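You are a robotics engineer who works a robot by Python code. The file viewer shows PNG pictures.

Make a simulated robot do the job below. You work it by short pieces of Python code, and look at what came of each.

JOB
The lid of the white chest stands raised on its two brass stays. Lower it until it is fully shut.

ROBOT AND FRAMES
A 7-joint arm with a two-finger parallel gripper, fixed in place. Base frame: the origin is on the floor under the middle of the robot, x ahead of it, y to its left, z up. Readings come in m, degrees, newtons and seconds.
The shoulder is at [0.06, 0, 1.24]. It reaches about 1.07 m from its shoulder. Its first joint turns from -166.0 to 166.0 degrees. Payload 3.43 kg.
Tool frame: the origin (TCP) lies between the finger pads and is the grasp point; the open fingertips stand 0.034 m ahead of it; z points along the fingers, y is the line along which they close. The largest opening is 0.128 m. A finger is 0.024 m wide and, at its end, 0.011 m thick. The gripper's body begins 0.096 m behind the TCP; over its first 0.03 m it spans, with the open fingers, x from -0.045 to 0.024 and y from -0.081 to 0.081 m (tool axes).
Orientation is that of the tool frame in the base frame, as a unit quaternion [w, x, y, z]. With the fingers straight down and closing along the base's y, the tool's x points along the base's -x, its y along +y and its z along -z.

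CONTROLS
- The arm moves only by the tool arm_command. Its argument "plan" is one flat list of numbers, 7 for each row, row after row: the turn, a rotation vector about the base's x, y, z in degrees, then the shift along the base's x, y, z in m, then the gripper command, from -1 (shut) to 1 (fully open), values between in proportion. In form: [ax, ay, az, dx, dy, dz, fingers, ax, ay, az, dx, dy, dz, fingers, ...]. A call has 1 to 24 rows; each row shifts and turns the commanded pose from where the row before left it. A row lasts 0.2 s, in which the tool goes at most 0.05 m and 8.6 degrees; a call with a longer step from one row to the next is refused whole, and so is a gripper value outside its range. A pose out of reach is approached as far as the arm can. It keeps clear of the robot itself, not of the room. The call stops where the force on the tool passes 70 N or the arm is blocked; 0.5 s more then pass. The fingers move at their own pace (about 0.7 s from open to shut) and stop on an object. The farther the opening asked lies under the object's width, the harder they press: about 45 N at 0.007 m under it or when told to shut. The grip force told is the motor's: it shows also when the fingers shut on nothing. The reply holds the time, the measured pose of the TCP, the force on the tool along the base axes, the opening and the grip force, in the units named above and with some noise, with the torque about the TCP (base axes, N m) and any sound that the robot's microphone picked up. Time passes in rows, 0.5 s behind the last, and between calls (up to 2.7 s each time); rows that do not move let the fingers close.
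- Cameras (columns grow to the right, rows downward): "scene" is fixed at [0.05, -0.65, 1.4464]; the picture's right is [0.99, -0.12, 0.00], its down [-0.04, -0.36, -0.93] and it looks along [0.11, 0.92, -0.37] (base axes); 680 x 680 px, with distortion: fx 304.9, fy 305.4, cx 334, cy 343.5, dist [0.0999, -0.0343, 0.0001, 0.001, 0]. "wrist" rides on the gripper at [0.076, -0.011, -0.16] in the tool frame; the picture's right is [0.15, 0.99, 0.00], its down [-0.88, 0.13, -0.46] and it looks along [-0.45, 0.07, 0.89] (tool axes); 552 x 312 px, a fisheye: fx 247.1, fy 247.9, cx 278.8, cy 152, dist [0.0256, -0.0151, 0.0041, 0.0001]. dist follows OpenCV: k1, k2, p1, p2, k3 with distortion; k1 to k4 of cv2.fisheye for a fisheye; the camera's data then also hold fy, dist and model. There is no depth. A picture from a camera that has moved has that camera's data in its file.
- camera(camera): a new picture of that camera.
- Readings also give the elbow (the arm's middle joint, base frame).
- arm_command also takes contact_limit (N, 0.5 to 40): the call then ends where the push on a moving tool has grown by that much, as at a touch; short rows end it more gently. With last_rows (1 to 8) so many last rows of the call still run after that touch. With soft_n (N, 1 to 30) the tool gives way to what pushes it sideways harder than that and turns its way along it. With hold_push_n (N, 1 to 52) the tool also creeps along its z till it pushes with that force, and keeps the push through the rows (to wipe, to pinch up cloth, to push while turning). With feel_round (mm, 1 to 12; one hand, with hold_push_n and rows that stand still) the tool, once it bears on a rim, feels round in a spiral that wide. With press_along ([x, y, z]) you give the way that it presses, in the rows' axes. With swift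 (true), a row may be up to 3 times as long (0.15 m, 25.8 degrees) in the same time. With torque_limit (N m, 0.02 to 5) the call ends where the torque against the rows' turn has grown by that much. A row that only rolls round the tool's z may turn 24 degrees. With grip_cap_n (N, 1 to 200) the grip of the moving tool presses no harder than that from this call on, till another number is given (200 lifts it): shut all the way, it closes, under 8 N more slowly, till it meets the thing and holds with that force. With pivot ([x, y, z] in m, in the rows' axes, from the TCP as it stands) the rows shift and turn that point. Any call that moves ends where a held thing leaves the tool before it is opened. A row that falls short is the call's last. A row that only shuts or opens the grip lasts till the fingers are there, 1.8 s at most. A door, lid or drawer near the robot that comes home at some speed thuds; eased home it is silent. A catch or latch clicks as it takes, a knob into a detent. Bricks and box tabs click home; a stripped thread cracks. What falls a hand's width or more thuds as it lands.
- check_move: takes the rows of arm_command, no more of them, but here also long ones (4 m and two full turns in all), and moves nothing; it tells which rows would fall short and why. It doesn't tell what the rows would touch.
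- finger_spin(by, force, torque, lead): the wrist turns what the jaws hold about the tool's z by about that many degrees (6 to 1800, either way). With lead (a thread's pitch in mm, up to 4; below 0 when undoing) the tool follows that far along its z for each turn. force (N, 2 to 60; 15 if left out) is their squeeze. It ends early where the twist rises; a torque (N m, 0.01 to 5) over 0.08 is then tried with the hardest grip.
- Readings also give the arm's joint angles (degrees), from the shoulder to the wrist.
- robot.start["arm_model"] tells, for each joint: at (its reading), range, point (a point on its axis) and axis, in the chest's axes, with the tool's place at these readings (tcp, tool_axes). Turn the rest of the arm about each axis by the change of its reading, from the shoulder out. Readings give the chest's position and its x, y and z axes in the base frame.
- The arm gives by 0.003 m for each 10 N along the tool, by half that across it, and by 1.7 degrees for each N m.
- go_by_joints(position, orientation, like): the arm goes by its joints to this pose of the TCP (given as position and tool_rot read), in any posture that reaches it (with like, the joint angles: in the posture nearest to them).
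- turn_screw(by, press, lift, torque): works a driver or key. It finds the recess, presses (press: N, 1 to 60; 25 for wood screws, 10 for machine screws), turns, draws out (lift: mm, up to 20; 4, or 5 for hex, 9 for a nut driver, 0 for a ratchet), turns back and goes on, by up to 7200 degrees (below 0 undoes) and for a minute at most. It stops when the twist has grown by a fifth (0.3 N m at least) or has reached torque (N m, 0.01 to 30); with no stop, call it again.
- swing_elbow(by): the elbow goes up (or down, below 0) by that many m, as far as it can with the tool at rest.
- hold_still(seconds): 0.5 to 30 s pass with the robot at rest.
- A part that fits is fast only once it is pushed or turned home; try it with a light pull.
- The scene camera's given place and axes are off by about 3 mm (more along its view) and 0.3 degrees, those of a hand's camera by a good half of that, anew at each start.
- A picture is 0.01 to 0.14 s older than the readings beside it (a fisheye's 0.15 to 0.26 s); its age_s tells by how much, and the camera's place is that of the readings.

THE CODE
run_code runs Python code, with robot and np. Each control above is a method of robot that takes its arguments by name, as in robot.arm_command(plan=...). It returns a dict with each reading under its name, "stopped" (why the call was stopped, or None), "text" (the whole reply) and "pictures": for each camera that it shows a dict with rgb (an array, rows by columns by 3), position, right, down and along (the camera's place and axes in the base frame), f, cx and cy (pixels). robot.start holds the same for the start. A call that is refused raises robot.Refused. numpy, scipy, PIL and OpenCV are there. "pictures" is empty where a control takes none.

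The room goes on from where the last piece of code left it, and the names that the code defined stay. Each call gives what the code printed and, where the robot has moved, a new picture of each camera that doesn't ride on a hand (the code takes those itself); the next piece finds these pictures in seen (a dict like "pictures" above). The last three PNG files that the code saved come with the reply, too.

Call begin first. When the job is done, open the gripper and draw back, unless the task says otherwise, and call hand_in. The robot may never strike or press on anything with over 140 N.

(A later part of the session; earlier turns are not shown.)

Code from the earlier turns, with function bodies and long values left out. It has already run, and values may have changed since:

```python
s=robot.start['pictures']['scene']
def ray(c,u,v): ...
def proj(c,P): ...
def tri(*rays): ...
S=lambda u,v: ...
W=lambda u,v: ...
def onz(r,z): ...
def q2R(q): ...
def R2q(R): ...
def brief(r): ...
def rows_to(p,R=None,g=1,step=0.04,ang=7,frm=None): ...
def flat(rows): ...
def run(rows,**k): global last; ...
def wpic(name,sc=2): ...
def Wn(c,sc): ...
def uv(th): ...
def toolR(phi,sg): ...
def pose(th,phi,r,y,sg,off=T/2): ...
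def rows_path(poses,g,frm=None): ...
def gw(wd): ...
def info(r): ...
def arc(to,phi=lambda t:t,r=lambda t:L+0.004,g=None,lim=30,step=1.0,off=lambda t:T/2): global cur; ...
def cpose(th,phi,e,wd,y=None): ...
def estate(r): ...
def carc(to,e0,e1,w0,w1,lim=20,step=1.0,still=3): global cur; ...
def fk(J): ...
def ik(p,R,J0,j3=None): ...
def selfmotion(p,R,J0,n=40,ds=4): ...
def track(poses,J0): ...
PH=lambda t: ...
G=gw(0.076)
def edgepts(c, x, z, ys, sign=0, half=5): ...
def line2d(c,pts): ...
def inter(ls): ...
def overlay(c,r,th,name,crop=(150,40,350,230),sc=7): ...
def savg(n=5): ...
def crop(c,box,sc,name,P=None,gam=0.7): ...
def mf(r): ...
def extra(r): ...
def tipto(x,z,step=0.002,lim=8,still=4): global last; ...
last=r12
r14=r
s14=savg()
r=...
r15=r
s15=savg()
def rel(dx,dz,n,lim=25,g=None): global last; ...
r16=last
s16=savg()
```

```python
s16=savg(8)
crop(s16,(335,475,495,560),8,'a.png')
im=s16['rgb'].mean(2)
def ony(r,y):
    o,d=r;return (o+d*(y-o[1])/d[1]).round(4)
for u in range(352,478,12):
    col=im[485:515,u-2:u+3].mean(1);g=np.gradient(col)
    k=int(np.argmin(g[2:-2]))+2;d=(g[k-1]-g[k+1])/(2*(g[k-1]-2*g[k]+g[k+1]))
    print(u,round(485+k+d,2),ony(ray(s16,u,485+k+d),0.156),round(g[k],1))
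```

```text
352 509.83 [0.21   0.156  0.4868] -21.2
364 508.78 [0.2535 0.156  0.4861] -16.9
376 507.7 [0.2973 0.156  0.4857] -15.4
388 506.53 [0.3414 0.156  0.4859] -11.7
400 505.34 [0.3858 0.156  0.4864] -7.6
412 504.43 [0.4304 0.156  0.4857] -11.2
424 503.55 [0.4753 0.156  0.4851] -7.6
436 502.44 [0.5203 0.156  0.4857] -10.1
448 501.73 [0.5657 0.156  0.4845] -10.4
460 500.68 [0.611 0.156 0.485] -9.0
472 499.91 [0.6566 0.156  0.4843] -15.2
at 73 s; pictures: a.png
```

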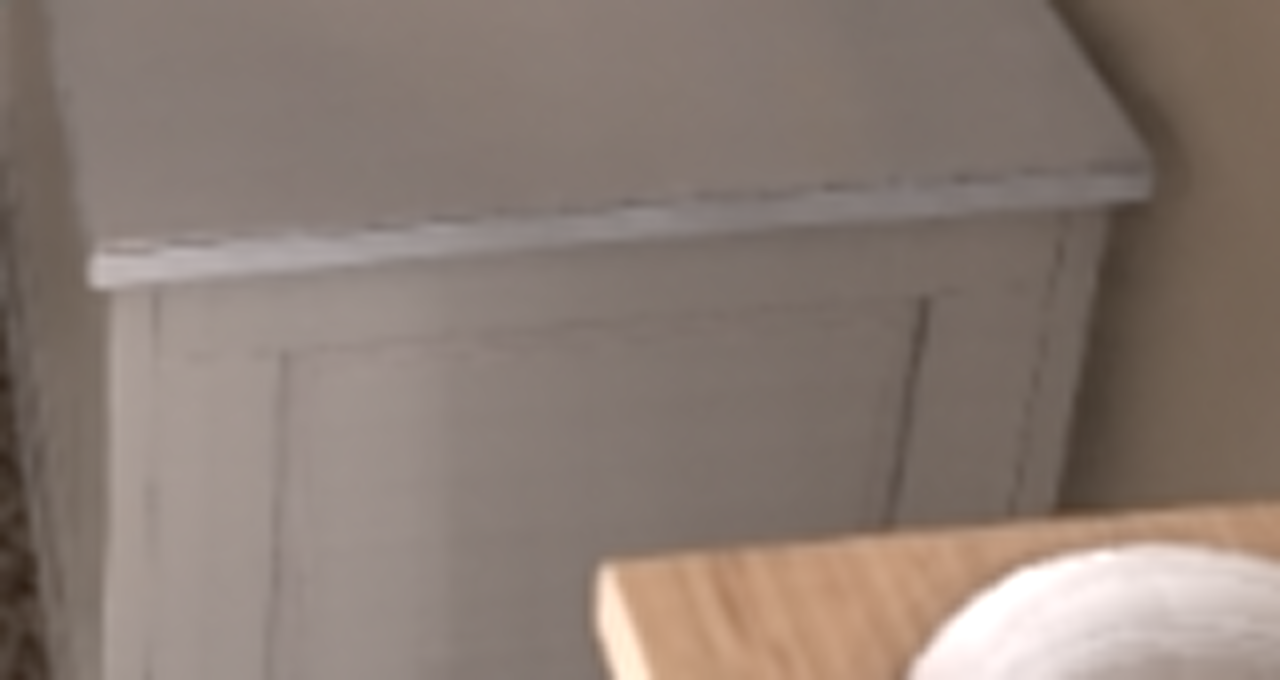

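```python
im=(s['rgb'].astype(float).mean(2))
for u in range(360,470,12):
    col=im[490:515,u-3:u+4].mean(1);g=np.gradient(col)
    k=int(np.argmax(g[2:-2]))+2;d=(g[k-1]-g[k+1])/(2*(g[k-1]-2*g[k]+g[k+1]))
    print(u,round(490+k+d,2),ony(ray(s,u,490+k+d),0.189),round(g[k],1))
def uptip(r):
    R=q2R(r['tool_rot']).as_matrix();return (np.array(r['position'])+0.034*R[:,2]+r['width']/2*R[:,1]).round(4)
print(uptip(last))
print(robot.check_move(plan=flat([[0,0,0,0,0,-0.003,G]]*10))['text'])
r=rel(0,-0.026,18,lim=6);print(uptip(r),r['wrist_force'])
s17=savg(8)
def edge_rows(c):
    im=c['rgb'].mean(2);o=[]
    for u in range(352,400,12):
        col=im[485:515,u-2:u+3].mean(1);g=np.gradient(col)
        k=int(np.argmin(g[2:-2]))+2;o.append(round(485+k+(g[k-1]-g[k+1])/(2*(g[k-1]-2*g[k]+g[k+1])),2))
    return o
print(edge_rows(s16),edge_rows(s17))
```

```text
360 502.88 [0.246  0.189  0.4771] 36.4
372 501.8 [0.2911 0.189  0.4768] 37.8
384 500.75 [0.3366 0.189  0.4765] 31.3
396 499.9 [0.3824 0.189  0.4754] 28.2
408 498.9 [0.4284 0.189  0.4752] 20.2
420 497.86 [0.4746 0.189  0.4754] 20.4
432 496.83 [0.521  0.189  0.4756] 18.2
444 496.0 [0.5676 0.189  0.4751] 20.4
456 495.04 [0.6144 0.189  0.4752] 19.1
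468 497.08 [0.6634 0.189  0.4606] 6.1
[0.2354 0.3487 0.5215]
every row is in reach
tip [0.1773 0.3492 0.4612] F [ 0.5 -0.1  0.5] w 0.0762 g 0.5 stopped in row 12: the force on the tool changed by as much as was asked; the commanded pose now lies on the row's line, as far along as the tool got ["stopped in row 12: the force on the tool changed by as much as was asked; the commanded pose now lies on the row's line, as far along as the tool got"]
[0.2364 0.3493 0.5092] [0.5, -0.1, 0.5]
[np.float64(509.83), np.float64(508.78), np.float64(507.7), np.float64(506.53)] [np.float64(509.84), np.float64(508.78), np.float64(507.7), np.float64(506.51)]
at 75 s; pictures: scene
```

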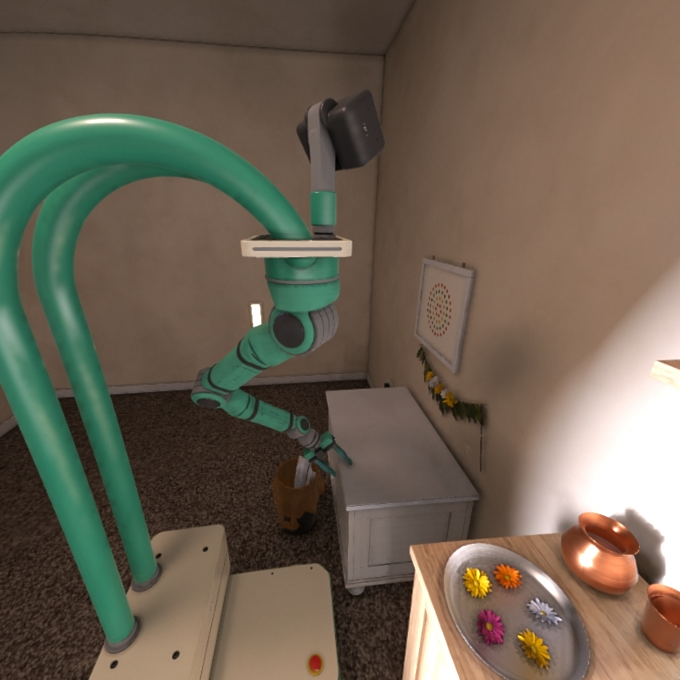

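```python
p=np.array(last['position'])
rows=[[0,0,0,-0.008,0,0.012,G]]*4+[[0,1.5,0,0,0,0.03,G]]*3+[[0,2,0,0.005,0,0.03,1]]*6
c=robot.check_move(plan=flat(rows))['text'];print(c)
if 'every row' in c:
    r=run(rows+[[0]*6+[1]]*2);print(extra(r))
s18=savg(8);print(edge_rows(s18))
w18=wpic('a.png',2)
```

```text
every row is in reach
t 78.6 p [0.1816, 0.348, 0.829] q [0.137, 0.692, 0.696, 0.136] F [-1.1, 0.0, 0.8] T [-0.02, 0.0, -0.02] w 0.1277 g 0.0 J [-144.9, 85.7, 118.6, 135.0, -68.3, -51.3, 96.1] el [-0.2723, 0.2751, 1.1886] stop None
[]
[np.float64(509.83), np.float64(508.78), np.float64(507.69), np.float64(506.5)]
at 79 s; pictures: scene, a.png
```

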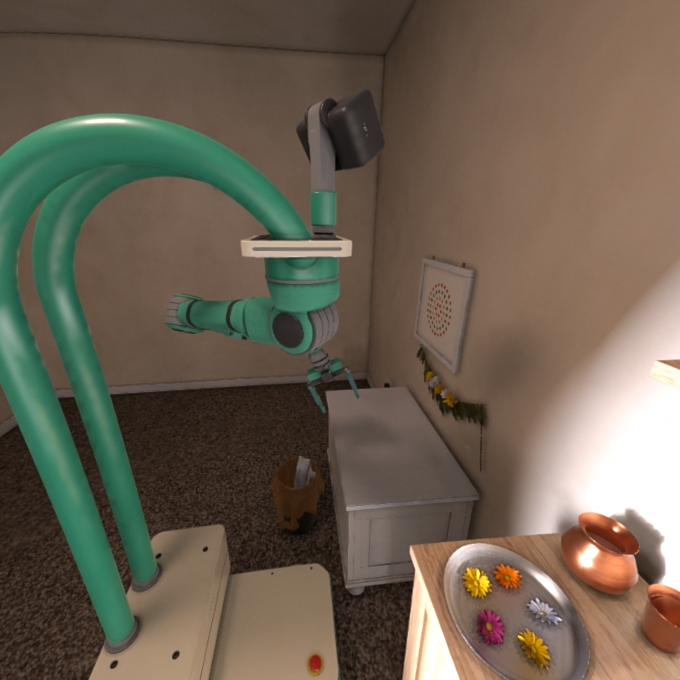

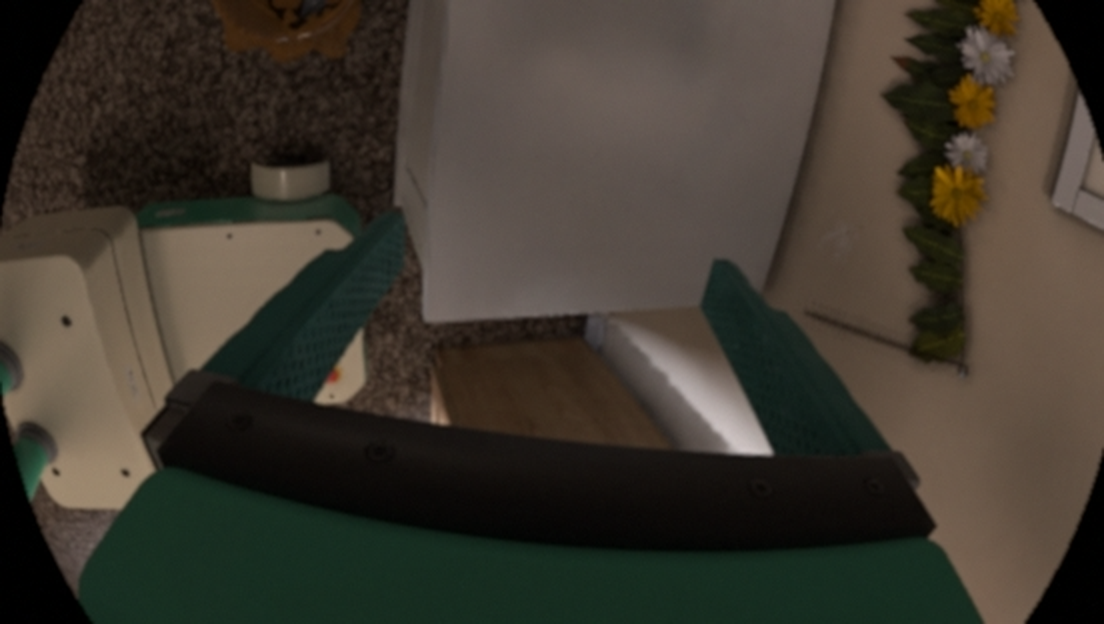

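Request:
hand_in()

```text
Handed in.
```

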